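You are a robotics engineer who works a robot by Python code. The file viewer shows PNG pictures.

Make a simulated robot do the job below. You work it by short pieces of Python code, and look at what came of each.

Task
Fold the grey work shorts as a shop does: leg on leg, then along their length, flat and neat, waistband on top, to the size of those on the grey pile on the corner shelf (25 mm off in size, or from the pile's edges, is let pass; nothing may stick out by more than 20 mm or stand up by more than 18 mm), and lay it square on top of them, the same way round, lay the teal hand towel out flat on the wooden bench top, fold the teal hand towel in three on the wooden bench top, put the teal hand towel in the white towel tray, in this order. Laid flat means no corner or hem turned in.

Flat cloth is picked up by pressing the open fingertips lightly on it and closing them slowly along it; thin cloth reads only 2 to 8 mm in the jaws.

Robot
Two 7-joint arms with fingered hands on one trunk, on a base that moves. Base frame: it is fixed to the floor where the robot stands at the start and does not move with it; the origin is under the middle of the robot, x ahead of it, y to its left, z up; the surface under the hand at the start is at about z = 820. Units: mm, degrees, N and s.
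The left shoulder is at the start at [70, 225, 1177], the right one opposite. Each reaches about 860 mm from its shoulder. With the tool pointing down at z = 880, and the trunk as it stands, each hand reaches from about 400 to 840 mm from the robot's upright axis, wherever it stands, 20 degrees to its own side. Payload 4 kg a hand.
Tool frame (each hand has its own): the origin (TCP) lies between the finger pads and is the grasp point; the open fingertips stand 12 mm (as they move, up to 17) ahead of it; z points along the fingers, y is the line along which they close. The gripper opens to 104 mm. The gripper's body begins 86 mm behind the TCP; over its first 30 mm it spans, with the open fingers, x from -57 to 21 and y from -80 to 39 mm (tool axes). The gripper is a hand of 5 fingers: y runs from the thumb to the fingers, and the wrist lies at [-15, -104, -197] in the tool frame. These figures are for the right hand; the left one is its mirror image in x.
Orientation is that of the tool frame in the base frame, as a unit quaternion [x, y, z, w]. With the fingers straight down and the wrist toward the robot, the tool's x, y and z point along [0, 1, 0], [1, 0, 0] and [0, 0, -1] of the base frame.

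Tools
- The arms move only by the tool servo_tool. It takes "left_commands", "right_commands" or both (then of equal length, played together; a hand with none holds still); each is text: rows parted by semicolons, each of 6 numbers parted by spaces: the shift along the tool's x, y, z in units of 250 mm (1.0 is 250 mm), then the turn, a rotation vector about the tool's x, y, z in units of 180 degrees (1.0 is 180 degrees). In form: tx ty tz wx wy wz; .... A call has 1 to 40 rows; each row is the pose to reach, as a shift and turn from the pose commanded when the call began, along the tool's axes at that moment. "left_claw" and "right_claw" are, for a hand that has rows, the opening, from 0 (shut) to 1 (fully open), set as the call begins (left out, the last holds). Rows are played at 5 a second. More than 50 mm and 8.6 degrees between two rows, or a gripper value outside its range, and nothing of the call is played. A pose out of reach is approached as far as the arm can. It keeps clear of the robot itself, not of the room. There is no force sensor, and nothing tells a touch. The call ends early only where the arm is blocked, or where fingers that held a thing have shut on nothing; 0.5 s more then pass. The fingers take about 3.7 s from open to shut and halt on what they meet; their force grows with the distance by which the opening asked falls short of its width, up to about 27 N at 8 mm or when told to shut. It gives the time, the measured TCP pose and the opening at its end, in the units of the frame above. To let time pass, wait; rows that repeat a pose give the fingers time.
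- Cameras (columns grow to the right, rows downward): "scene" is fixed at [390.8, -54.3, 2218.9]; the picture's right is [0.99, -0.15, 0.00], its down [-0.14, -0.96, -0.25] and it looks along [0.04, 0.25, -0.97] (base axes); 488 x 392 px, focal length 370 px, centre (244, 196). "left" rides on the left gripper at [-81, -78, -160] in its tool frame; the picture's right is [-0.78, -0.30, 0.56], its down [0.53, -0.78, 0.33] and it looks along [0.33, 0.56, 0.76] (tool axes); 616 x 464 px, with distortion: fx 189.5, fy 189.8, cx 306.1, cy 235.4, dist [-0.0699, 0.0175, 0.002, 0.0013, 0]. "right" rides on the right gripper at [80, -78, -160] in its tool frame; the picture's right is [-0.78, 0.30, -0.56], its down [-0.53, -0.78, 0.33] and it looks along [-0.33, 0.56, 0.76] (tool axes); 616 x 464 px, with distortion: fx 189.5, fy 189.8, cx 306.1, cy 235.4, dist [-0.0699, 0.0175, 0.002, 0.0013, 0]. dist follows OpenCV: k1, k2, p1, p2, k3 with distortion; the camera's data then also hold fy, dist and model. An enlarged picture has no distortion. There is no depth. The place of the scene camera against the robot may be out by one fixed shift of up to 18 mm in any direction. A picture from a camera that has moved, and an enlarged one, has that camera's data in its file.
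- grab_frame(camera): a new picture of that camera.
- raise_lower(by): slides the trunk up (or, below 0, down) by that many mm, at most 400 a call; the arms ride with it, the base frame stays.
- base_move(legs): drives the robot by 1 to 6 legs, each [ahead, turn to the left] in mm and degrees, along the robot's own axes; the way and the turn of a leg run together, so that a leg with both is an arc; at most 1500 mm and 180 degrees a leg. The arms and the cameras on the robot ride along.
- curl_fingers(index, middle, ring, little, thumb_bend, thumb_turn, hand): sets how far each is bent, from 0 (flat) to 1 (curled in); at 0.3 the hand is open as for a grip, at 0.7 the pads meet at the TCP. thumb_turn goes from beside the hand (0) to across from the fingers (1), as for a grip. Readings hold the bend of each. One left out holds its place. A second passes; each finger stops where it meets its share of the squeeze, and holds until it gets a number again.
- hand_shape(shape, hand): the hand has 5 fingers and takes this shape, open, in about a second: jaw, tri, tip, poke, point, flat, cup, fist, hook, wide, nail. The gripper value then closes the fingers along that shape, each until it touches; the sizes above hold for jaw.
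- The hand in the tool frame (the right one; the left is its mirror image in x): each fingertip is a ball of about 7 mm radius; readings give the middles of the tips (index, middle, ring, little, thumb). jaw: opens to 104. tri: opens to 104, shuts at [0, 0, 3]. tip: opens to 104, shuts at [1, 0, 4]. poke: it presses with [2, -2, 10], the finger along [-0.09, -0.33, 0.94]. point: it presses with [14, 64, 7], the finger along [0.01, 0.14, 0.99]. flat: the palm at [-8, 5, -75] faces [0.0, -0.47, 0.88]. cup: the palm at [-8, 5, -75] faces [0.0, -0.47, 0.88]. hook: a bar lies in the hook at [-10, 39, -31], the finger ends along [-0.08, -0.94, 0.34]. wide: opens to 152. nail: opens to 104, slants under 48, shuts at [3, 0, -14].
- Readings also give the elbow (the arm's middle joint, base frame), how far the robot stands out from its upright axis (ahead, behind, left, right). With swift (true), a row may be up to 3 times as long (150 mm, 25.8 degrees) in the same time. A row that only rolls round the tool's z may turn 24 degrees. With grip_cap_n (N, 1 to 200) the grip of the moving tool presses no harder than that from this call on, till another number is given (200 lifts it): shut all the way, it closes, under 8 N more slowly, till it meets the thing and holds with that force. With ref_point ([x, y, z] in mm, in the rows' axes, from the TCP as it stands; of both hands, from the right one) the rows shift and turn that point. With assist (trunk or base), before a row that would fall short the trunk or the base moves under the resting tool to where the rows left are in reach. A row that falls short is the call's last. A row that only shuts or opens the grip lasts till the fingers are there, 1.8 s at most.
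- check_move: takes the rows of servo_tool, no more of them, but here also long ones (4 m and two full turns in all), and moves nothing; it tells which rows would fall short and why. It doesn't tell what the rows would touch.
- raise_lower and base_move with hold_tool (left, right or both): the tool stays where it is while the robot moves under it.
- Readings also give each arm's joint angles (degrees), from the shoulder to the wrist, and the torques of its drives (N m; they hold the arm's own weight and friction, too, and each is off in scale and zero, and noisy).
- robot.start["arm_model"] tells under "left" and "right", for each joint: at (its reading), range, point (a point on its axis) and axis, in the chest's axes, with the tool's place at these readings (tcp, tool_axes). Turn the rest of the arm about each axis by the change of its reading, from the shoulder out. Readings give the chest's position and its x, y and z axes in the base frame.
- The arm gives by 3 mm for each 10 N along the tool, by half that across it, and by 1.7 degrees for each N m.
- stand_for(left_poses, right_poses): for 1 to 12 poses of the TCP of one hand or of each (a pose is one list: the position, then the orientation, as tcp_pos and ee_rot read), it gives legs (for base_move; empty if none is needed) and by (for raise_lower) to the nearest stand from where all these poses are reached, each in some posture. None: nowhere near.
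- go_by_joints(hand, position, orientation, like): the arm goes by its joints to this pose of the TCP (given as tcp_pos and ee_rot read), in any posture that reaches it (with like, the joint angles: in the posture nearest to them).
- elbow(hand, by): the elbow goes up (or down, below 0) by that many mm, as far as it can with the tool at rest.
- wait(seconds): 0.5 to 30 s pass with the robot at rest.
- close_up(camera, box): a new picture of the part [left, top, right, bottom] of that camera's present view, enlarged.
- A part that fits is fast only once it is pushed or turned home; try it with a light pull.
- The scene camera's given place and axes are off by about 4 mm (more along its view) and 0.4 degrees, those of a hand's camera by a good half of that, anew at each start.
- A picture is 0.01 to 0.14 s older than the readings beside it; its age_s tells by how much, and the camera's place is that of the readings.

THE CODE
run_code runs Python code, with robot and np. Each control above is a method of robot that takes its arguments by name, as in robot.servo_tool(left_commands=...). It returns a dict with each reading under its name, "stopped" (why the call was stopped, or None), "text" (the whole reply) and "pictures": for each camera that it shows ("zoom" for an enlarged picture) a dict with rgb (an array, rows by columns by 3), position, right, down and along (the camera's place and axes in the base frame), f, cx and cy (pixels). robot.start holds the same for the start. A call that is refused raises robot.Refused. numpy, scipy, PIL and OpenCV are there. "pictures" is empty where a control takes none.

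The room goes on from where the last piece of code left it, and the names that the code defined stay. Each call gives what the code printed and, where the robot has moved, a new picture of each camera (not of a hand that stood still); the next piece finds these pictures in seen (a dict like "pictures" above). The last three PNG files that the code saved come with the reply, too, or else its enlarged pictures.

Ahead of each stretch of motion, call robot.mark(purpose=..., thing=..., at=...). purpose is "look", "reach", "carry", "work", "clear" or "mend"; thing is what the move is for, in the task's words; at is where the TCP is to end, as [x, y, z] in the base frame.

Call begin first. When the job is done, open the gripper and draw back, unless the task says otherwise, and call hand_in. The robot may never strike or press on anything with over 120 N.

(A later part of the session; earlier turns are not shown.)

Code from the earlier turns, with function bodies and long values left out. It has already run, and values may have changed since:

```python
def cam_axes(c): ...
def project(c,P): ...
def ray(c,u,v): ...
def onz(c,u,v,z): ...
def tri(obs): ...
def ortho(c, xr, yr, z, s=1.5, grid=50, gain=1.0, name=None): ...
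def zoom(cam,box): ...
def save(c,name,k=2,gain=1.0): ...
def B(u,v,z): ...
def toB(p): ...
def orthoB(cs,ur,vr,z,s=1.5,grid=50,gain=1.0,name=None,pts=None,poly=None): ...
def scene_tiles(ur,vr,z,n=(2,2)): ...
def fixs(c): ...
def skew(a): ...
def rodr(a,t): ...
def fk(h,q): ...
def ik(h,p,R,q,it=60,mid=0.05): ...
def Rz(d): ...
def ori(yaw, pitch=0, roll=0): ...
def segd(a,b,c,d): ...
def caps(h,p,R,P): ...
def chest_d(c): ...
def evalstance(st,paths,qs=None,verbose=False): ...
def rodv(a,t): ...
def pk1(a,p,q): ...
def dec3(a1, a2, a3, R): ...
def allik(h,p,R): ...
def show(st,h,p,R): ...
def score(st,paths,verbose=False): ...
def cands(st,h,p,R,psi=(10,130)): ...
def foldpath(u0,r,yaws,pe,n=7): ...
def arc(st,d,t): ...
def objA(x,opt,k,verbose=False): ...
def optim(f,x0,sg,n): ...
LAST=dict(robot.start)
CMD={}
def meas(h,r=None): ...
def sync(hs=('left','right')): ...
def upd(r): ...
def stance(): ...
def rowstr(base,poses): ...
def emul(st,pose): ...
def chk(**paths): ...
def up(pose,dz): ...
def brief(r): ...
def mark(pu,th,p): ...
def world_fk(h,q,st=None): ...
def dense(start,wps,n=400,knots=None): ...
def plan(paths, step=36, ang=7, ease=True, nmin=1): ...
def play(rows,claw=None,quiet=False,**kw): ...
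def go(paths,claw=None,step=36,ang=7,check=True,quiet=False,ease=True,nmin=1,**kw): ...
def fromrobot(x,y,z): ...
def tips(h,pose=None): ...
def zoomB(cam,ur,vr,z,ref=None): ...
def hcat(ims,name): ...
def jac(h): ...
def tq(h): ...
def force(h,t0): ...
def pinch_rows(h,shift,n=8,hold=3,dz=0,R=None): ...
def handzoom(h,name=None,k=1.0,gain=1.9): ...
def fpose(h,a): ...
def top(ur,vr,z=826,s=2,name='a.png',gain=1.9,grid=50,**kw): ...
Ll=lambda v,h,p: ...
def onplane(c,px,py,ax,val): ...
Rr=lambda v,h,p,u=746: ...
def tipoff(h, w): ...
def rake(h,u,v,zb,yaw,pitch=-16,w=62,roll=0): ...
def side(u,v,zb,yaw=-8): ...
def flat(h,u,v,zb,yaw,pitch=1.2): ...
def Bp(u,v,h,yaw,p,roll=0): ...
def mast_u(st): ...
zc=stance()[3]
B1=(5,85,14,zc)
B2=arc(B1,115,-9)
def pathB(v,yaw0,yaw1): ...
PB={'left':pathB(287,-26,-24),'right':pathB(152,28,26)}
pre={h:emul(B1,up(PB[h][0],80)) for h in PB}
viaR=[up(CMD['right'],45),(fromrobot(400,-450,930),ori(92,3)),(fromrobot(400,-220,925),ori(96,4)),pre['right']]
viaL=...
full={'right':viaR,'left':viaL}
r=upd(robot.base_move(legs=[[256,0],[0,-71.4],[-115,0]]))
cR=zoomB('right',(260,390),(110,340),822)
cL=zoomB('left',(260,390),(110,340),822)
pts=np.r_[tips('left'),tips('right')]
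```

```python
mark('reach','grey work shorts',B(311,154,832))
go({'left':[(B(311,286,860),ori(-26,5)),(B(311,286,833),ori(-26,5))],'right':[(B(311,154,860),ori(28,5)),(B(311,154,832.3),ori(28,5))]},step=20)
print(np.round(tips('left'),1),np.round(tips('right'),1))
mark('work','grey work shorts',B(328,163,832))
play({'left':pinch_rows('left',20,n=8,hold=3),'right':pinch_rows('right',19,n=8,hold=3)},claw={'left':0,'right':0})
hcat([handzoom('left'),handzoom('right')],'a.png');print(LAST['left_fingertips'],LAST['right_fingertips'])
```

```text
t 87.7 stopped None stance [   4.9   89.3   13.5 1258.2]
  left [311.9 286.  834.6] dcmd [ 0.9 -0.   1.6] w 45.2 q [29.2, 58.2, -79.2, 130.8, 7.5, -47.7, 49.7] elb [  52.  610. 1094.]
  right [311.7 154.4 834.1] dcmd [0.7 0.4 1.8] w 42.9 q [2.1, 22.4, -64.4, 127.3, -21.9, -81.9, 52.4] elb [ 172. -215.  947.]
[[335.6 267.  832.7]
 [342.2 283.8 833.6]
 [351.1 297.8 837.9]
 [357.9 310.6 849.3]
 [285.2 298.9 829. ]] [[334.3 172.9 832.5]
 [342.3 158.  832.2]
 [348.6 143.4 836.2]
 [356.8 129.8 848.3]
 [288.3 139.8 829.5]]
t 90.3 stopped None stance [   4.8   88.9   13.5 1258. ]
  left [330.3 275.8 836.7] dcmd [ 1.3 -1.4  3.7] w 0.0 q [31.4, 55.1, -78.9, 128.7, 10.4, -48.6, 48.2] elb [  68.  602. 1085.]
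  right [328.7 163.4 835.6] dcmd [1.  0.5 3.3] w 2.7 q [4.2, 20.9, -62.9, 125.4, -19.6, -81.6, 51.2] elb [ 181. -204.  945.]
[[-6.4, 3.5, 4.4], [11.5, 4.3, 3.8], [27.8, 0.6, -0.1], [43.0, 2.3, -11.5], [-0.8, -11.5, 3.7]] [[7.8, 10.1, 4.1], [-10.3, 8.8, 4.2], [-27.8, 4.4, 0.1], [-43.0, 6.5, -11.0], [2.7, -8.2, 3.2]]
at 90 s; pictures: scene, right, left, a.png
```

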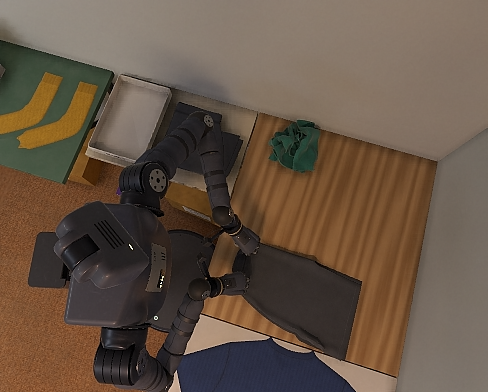

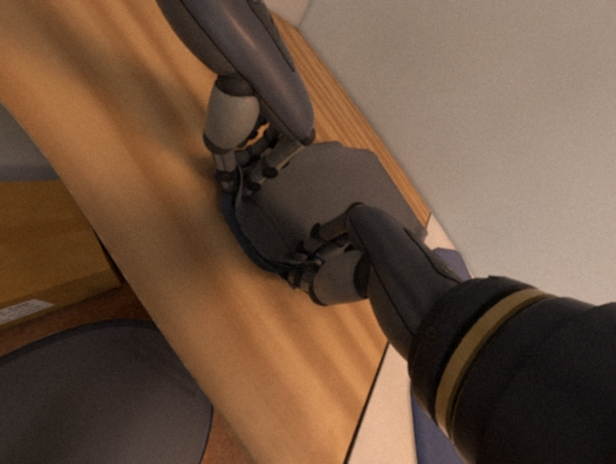

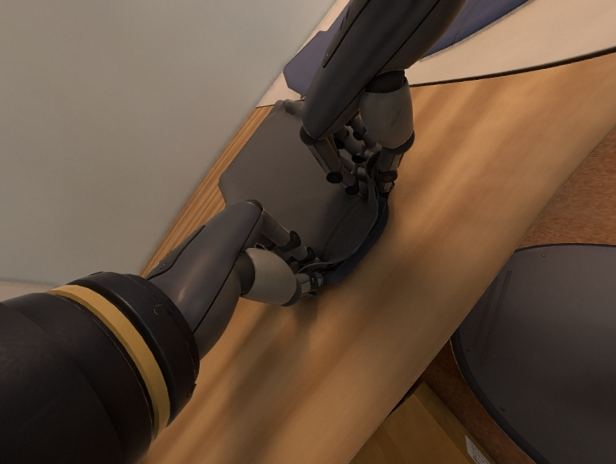

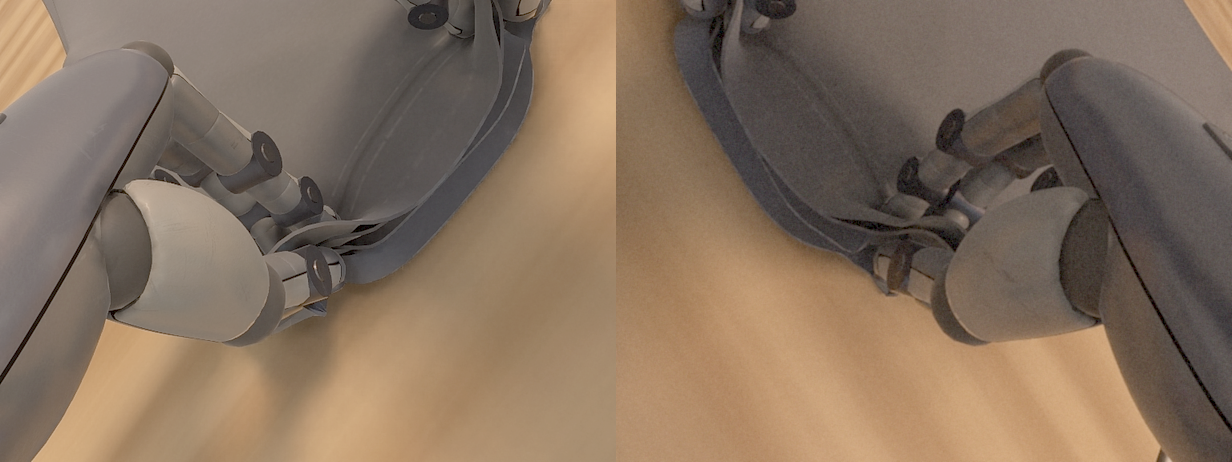

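```python
save(zoom('left',[310,130,420,240]),'a.png',1.6,2.4);save(zoom('right',[190,130,300,240]),'b.png',1.6,2.4);save(zoom('left',[270,215,380,325]),'c.png',1.6,2.4)
```

```text
at 90 s; pictures: a.png, b.png, c.png
```

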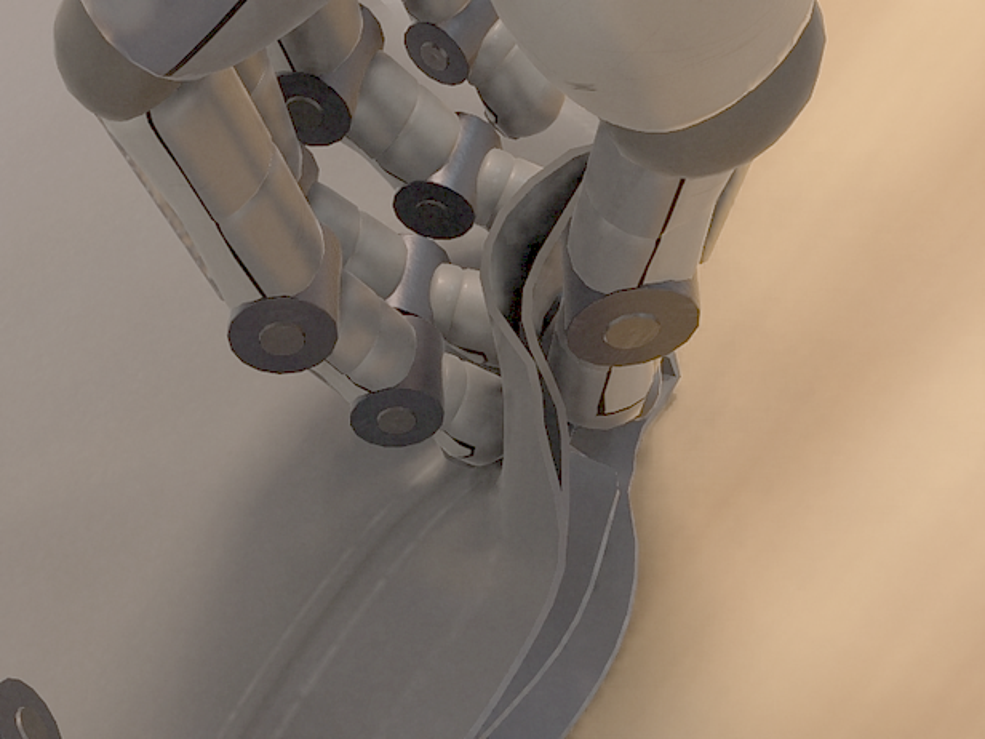

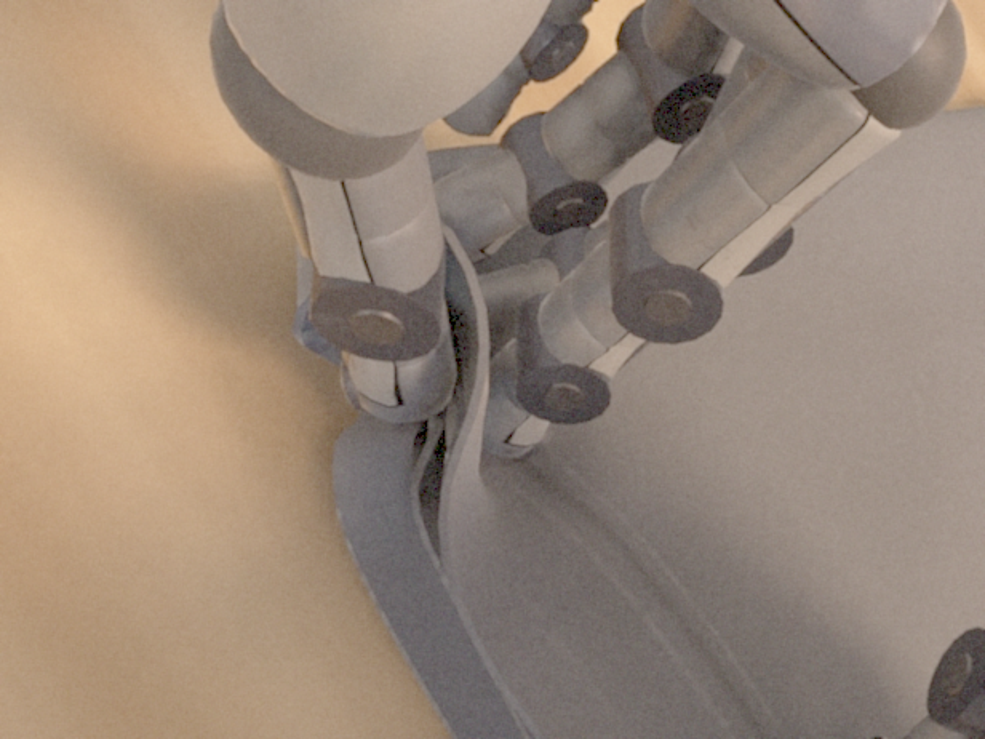

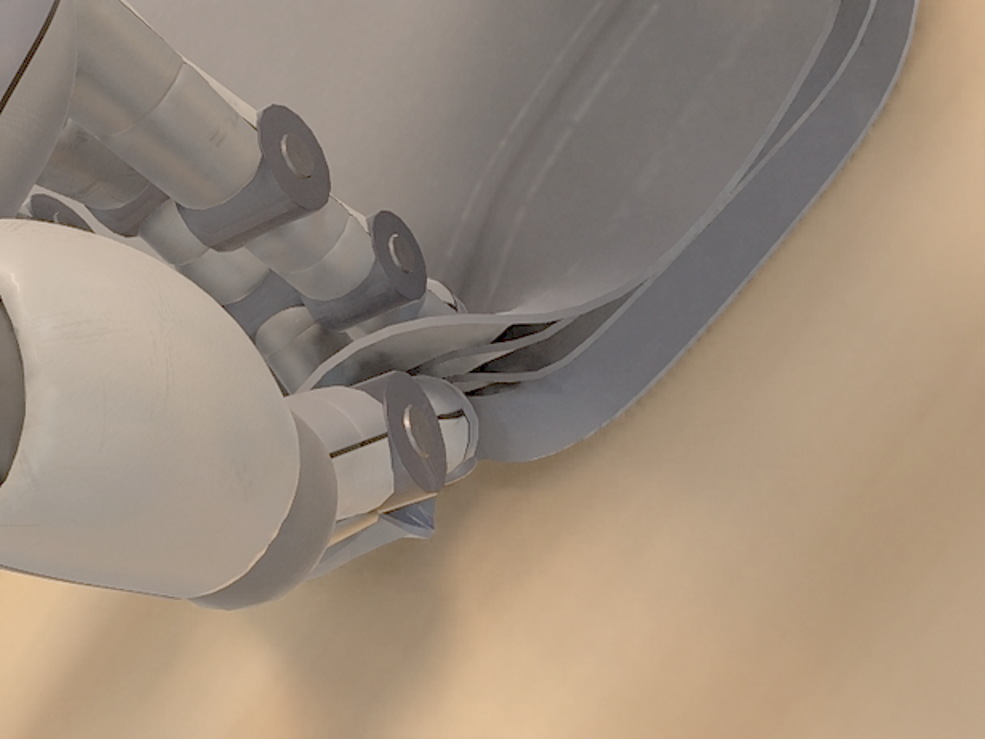

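```python
mark('work','grey work shorts',B(830,163,846))
BL=lambda u,h,p,yaw=-26,v=276:Bp(u,v,h,yaw,p)
BRr=lambda u,h,p,yaw=28,v=163:Bp(u,v,h,yaw,p)
go({'left':[BL(336,20,6),BL(385,72,9)],'right':[BRr(335,20,6),BRr(384,72,9)]},step=14)
hcat([handzoom('left'),handzoom('right')],'a.png');print(LAST['left_fingertips'],LAST['right_fingertips'])
save(zoom('left',[290,120,440,270]),'b.png',1.6,2.4)
```

```text
t 92.4 stopped None stance [   5.8   89.5   13.5 1257.6]
  left [385.4 276.4 900.7] dcmd [ 0.4  0.4 -0.3] w 0.0 q [42.4, 54.1, -76.3, 129.8, 22.1, -51.1, 45.5] elb [ 102.  607. 1106.]
  right [385.5 163.4 900.5] dcmd [ 1.5  0.4 -0.5] w 2.3 q [12.3, 20.4, -56.8, 130.1, -11.5, -87.0, 45.7] elb [ 225. -191.  952.]
[[-6.0, 5.0, 5.3], [8.8, 3.0, 3.7], [27.7, 0.0, -0.1], [43.0, 2.3, -11.5], [-1.5, -10.2, 3.8]] [[8.9, 9.7, 4.1], [-10.3, 8.8, 4.2], [-27.8, 4.4, 0.1], [-43.0, 6.5, -11.0], [3.0, -7.3, 3.1]]
at 92 s; pictures: scene, right, left, a.png, b.png
```

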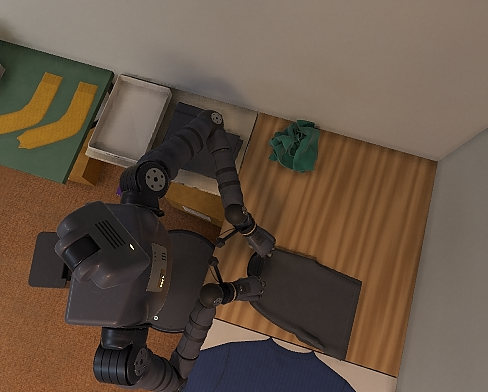

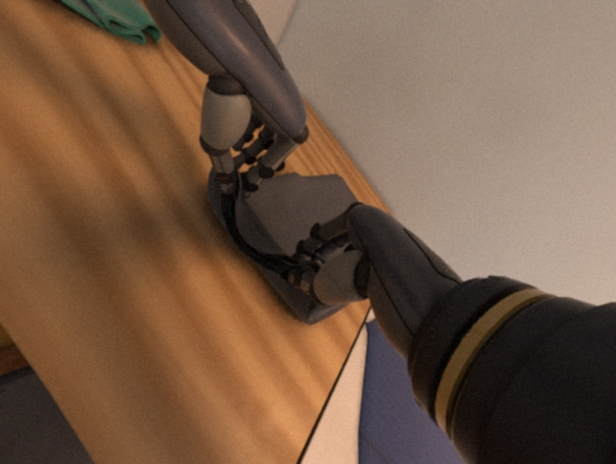

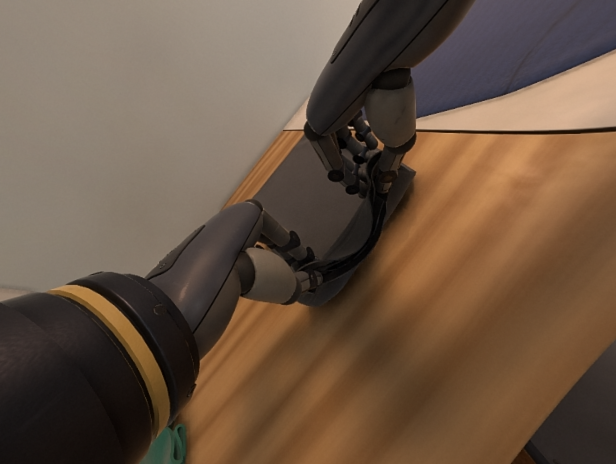

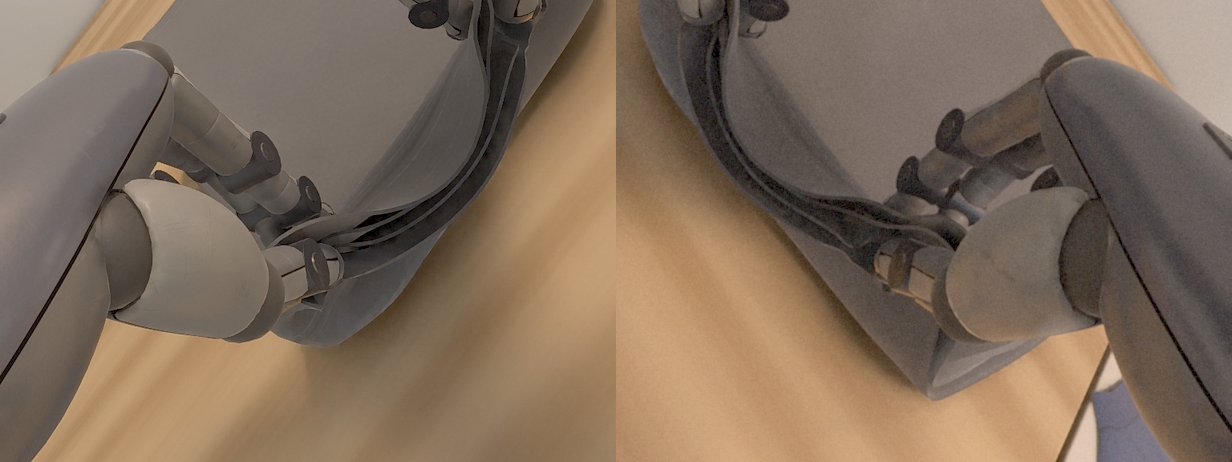

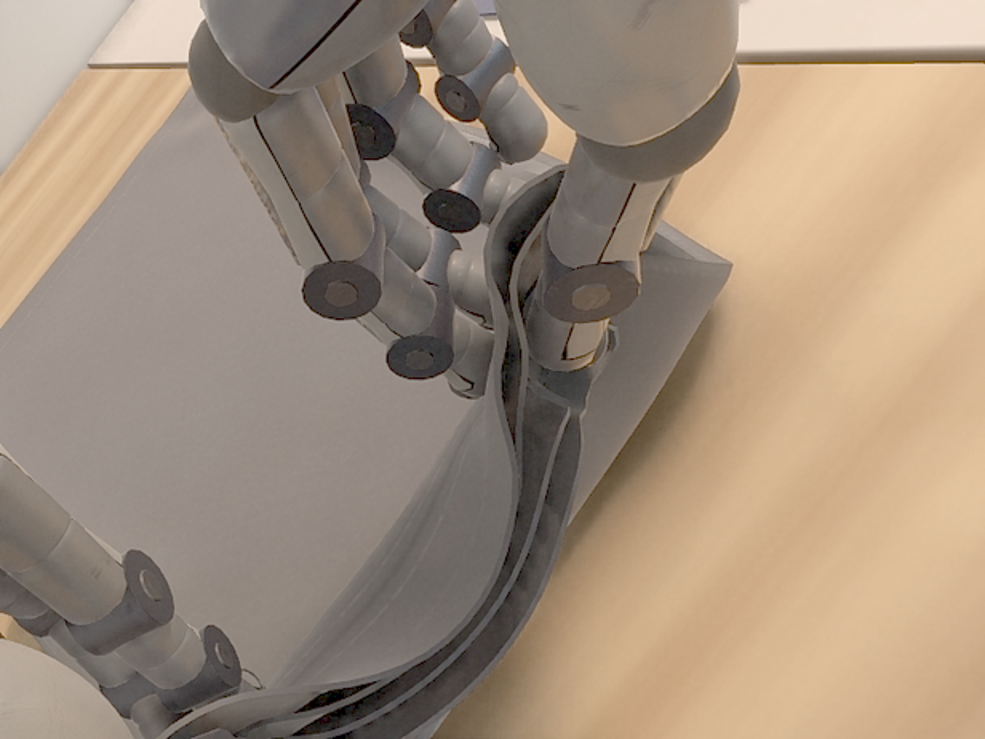

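```python
L2=lambda u,h,p,yaw=-25:Bp(u,283,h,yaw,p)
R2=lambda u,h,p,yaw=26:Bp(u,157,h,yaw,p)
pb=[(440,126,11),(520,203,13),(580,252,13),(625,222,12),(670,180,10)]
go({'left':[L2(*x) for x in pb],'right':[R2(*x) for x in pb]},step=22)
B2=arc(stance(),140,-10);print(B2)
pe=[(670,180,10),(750,100,5),(835,18,0),(880,14,0)]
score(B2,{'left':[L2(*x) for x in pe],'right':[R2(*x) for x in pe]},True)
top((450,900),(-30,420))
```

```text
t 96.7 stopped None stance [   5.9   89.5   13.5 1256.6]
  left [ 671.   282.9 1007.6] dcmd [ 1.  -0.1 -1.4] w 0.0 q [71.3, 23.6, -71.3, 73.2, 63.5, -48.5, 9.7] elb [ 282.  505. 1163.]
  right [ 671.1  158.2 1008.9] dcmd [ 1.1  1.2 -0.1] w 1.9 q [44.9, 14.0, -33.1, 91.2, 19.1, -77.4, 22.7] elb [ 376. -125. 1040.]
(np.float64(144.22604490206092), np.float64(110.12783550181689), np.float64(3.4866886446871828), np.float64(1256.6))
0 left 25 24 [ 24.  19. -15. 119.  32. -87.   2.]
0 right 31 54 [ 52.  21. -61. 113.  24. -83.  48.]
  arms 11
1 left 50 54 [ 43.  33. -46.  94.  43. -62.  14.]
1 right 45 84 [ 72.  22. -91.  89.  38. -56.  59.]
  arms -1
2 left 34 36 [ 47.  13. -35.  55.  40. -56. -11.]
2 right 25 48 [ 55.   3. -56.  49.  33. -51.  18.]
  arms -14
3 left 5 12 [ 56.   0. -13.  29.  28. -51. -29.]
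3 right none
at 97 s; pictures: scene, right, left, a.png
```

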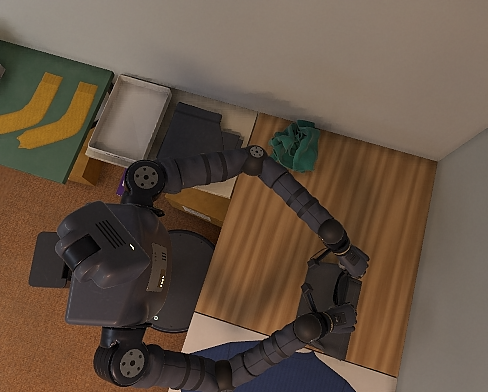

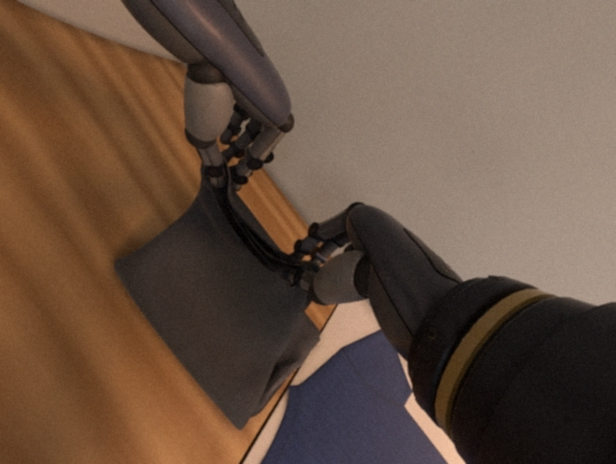

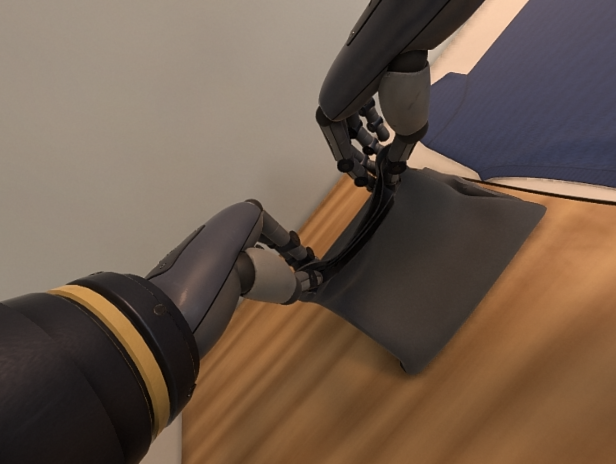

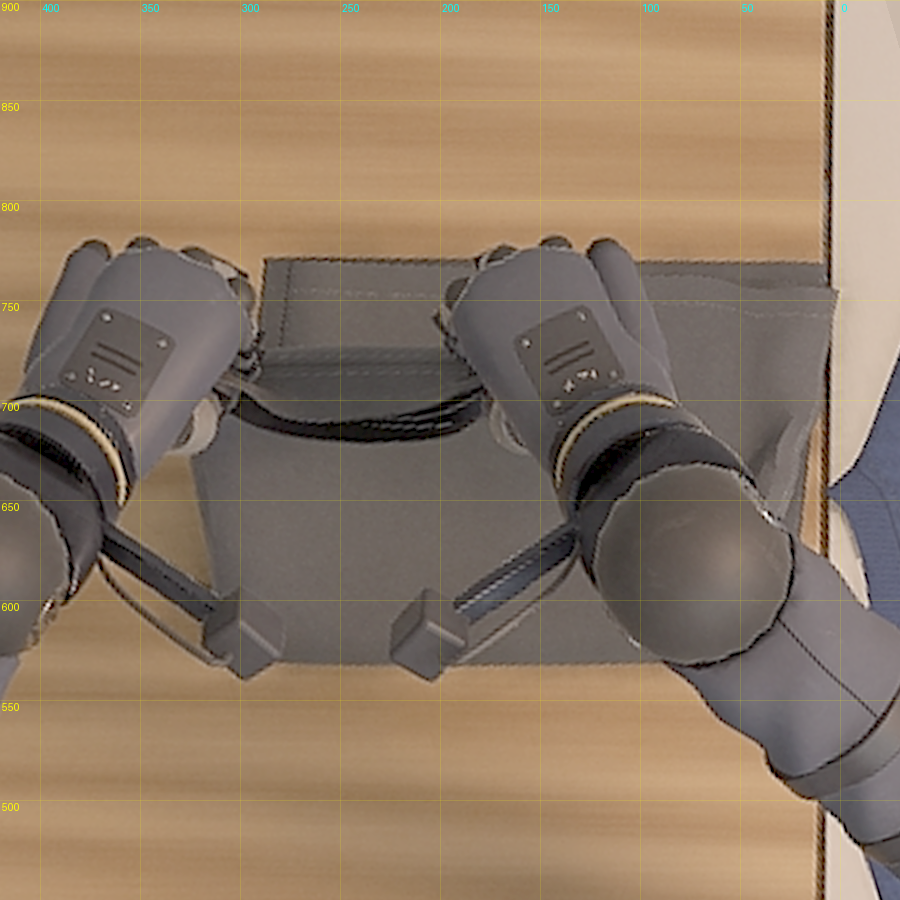

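```python
save(zoom('right',[170,280,360,450]),'a.png',1.6,2.4);save(zoom('left',[400,130,570,290]),'b.png',1.6,2.4);save(zoom('left',[290,260,470,400]),'c.png',1.3,2.4)
```

```text
at 97 s; pictures: a.png, b.png, c.png
```

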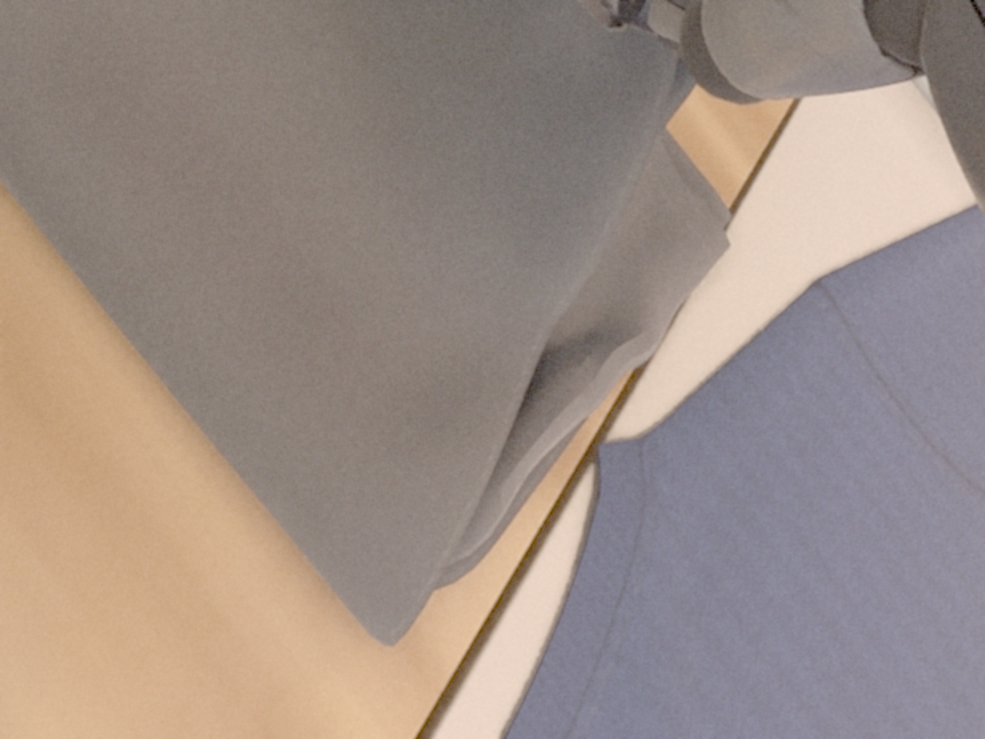

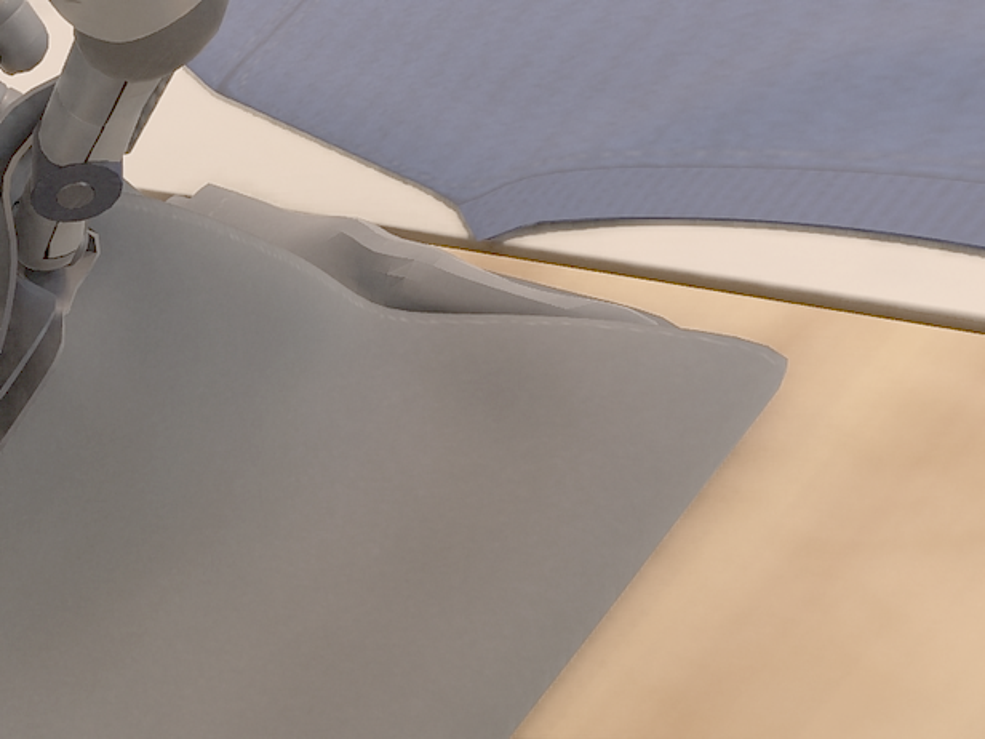

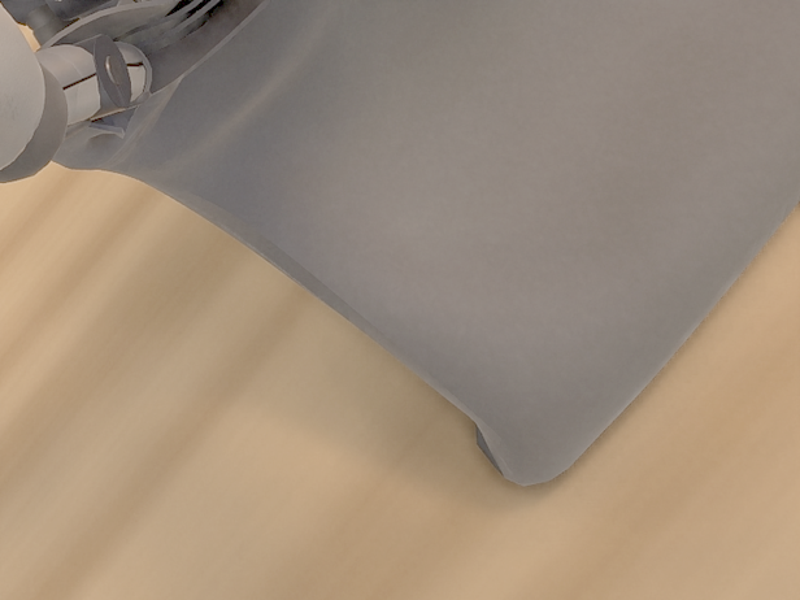

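```python
r=upd(robot.base_move(legs=[[155,-11]],hold_tool='both'));brief(r);sync()
pe=[(715,146,8,29),(775,88,5,31),(822,36,2,32)]
go({'left':[L2(u,h,p,-y) for u,h,p,y in pe],'right':[R2(u,h,p,y) for u,h,p,y in pe]},step=18)
top((480,930),(-30,420))
```

```text
t 101.0 stopped None stance [ 158.8  111.1    2.4 1257.1]
  left [ 670.9  281.9 1007.8] dcmd [ 0.9 -1.1 -1.2] w 0.0 q [58.8, 56.8, -67.7, 122.8, 44.3, -57.1, 42.0] elb [ 380.  612. 1162.]
  right [ 670.3  156.4 1007.7] dcmd [ 0.3 -0.6 -1.3] w 1.9 q [35.7, 9.1, -44.7, 115.1, 12.2, -90.1, 30.2] elb [ 442. -141.  999.]
t 104.3 stopped None stance [ 158.3  111.1    2.4 1257.2]
  left [821.2 282.  865.1] dcmd [-0.8 -1.   0.1] w 0.0 q [60.4, 31.3, -74.2, 68.1, 65.9, -41.2, 1.8] elb [ 469.  504. 1118.]
  right [821.  158.5 865.7] dcmd [-1.   1.5  0.7] w 1.9 q [49.1, 4.6, -50.0, 61.4, 30.9, -56.1, 11.5] elb [ 496. -112. 1051.]
at 104 s; pictures: scene, right, left, a.png
```

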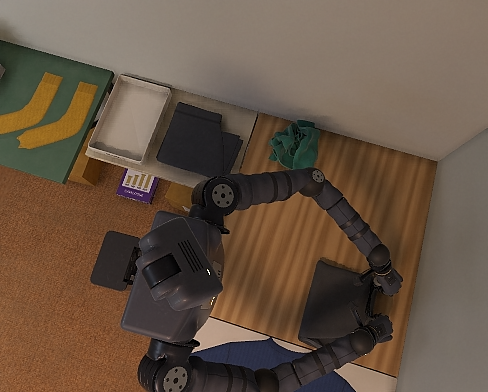

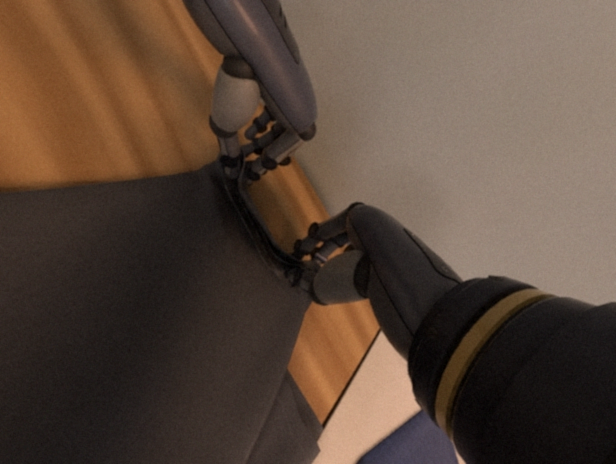

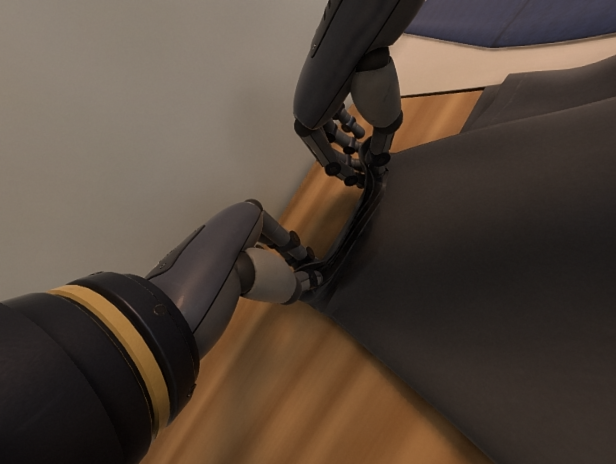

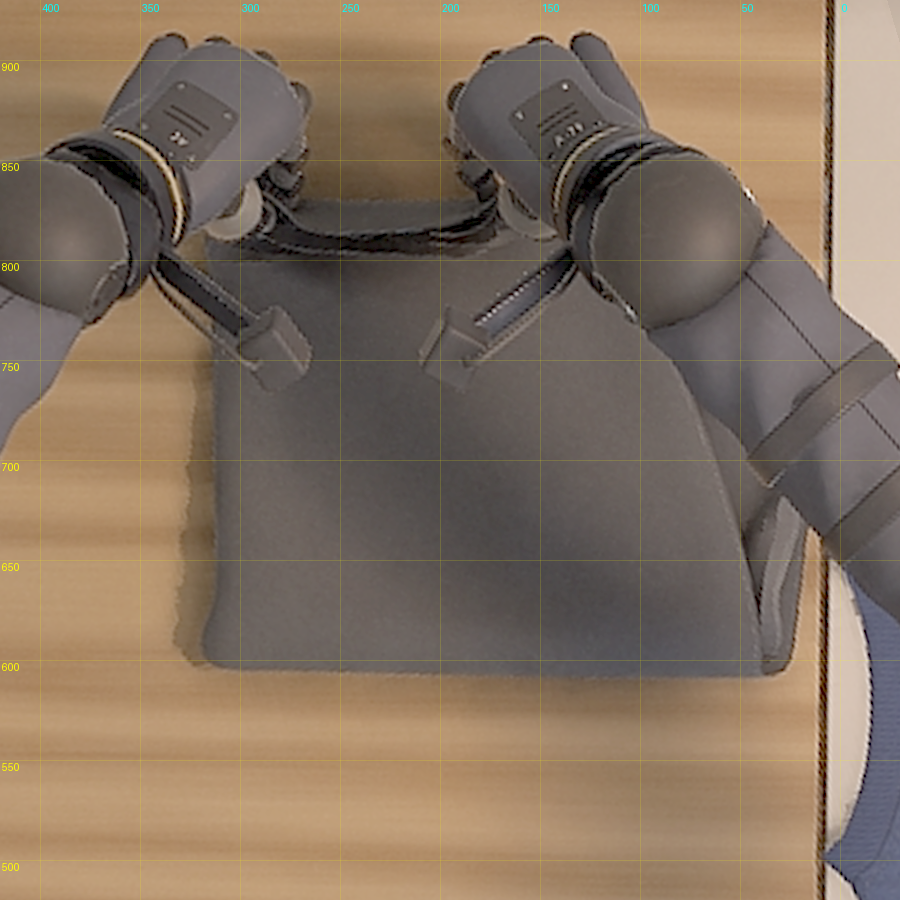

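```python
go({'left':[L2(829,22,2,-32),L2(833,12,3,-32)],'right':[R2(829,22,2,32),R2(833,12,3,32)]},step=10)
mark('clear','grey work shorts',B(880,160,850))
def LL(u,v,z,p,y): return (B(u,v,z),ori(y,p))
seq=[(835,0,841.5,4),(838,1,842,5),(841,3,842.5,6),(844,5,842.5,7),(847,6,842.5,8),(854,6,842.5,8),(862,5,842.5,8),(870,4,842.5,8),(878,3,842.5,8),(884,3,844,8),(886,3,854,8)]
play({'left':[LL(u,283-d,z,p,-32) for u,d,z,p in seq],'right':[LL(u,157+d,z,p,32) for u,d,z,p in seq]},claw={'left':0.3,'right':0.3})
top((480,930),(-30,420));hcat([handzoom('left'),handzoom('right')],'b.png')
```

```text
t 105.6 stopped None stance [ 156.9  110.5    2.4 1257.3]
  left [832.6 280.9 846.3] dcmd [-0.4 -2.1  5.3] w 0.0 q [59.2, 28.3, -73.6, 61.7, 68.1, -38.2, -3.2] elb [ 473.  489. 1109.]
  right [832.4 158.4 845.6] dcmd [-0.6  1.4  4.6] w 1.9 q [49.1, 2.9, -49.9, 55.0, 31.4, -50.2, 8.8] elb [ 496. -102. 1051.]
t 108.4 stopped None stance [ 158.8  111.1    2.4 1257. ]
  left [886.1 280.5 853.7] dcmd [ 0.1  0.5 -0.3] w 29.3 q [60.8, 20.5, -68.8, 45.0, 78.9, -34.4, -21.3] elb [ 494.  448. 1109.]
  right [886.  160.6 854.5] dcmd [0.  0.6 0.5] w 29.3 q [56.7, -0.9, -53.5, 38.5, 40.0, -38.3, 2.6] elb [ 519.  -78. 1086.]
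at 108 s; pictures: scene, right, left, a.png, b.png
```

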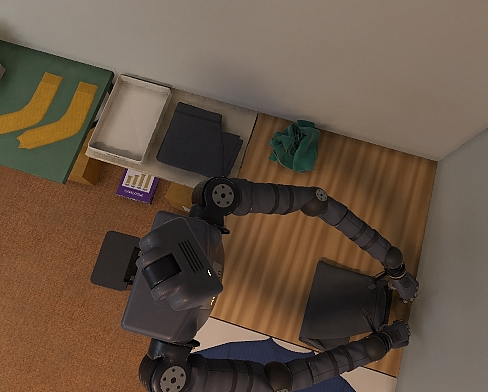

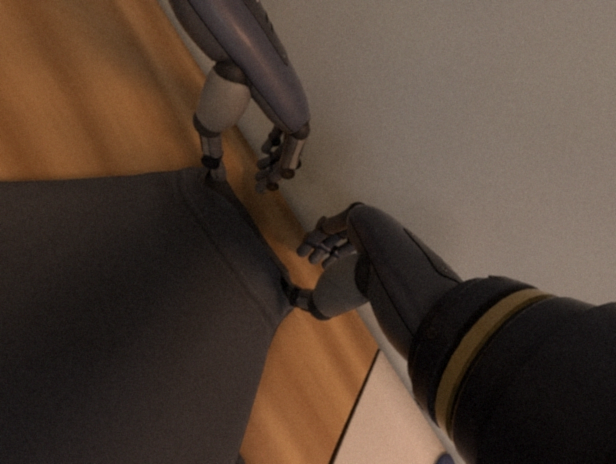

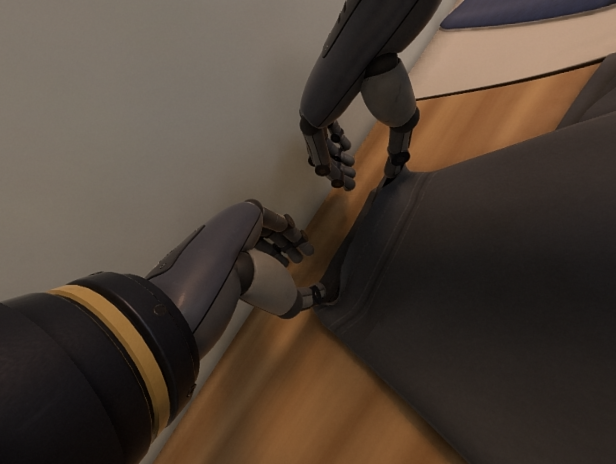

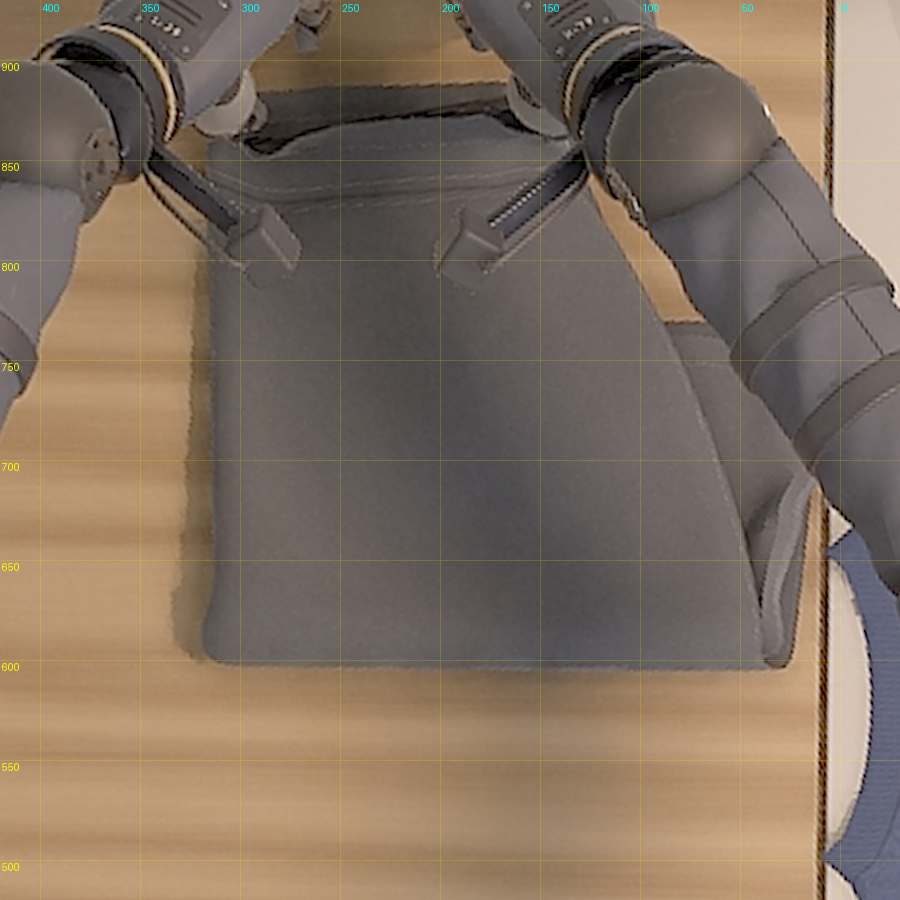

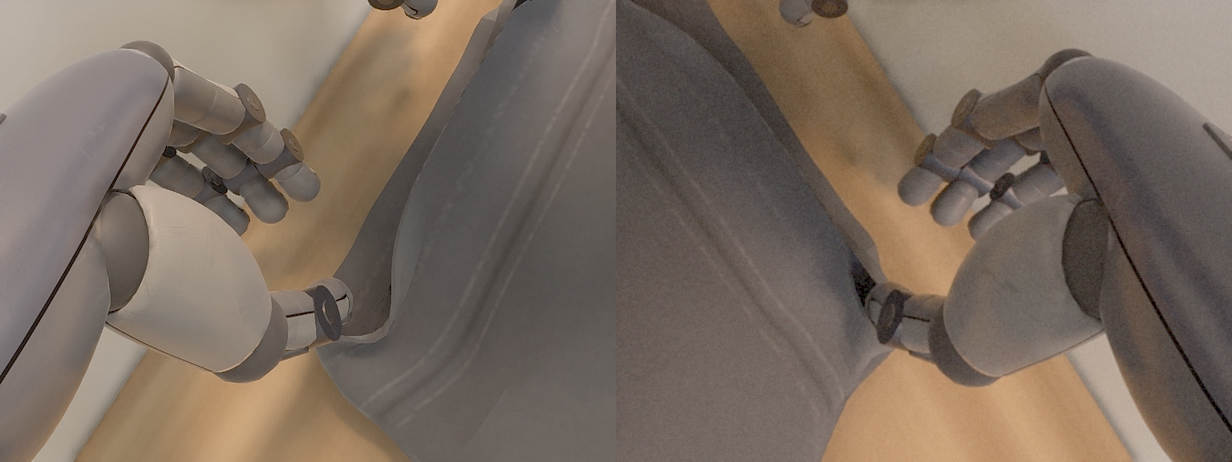

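```python
mark('reach','grey work shorts',B(605,285,835))
go({'left':[LL(889,281,880,8,-32),LL(800,290,935,8,-24),LL(640,292,935,5,-10),LL(585,292,915,5,-8)],
    'right':[LL(889,160,880,8,32),LL(800,120,935,8,24),LL(640,62,935,5,10),LL(585,58,915,5,8)]},claw={'left':0.55,'right':0.55},step=40)
top((520,930),(-30,380),s=2.4)
save(zoom('left',[190,90,420,320]),'b.png',1.6,2.3);save(zoom('right',[150,90,400,320]),'c.png',1.6,2.3)
```

```text
t 111.1 stopped None stance [ 158.9  110.8    2.4 1257.4]
  left [584.4 291.9 915.5] dcmd [-0.6 -0.1  0.5] w 55.5 q [43.2, 56.9, -73.5, 133.1, 17.5, -71.3, 69.4] elb [ 347.  610. 1118.]
  right [585.2  58.  915.4] dcmd [ 0.2 -0.   0.4] w 57.0 q [24.2, 28.7, -56.3, 129.8, 1.8, -93.0, 56.7] elb [ 376. -250.  991.]
at 111 s; pictures: scene, right, left, a.png, b.png, c.png
```

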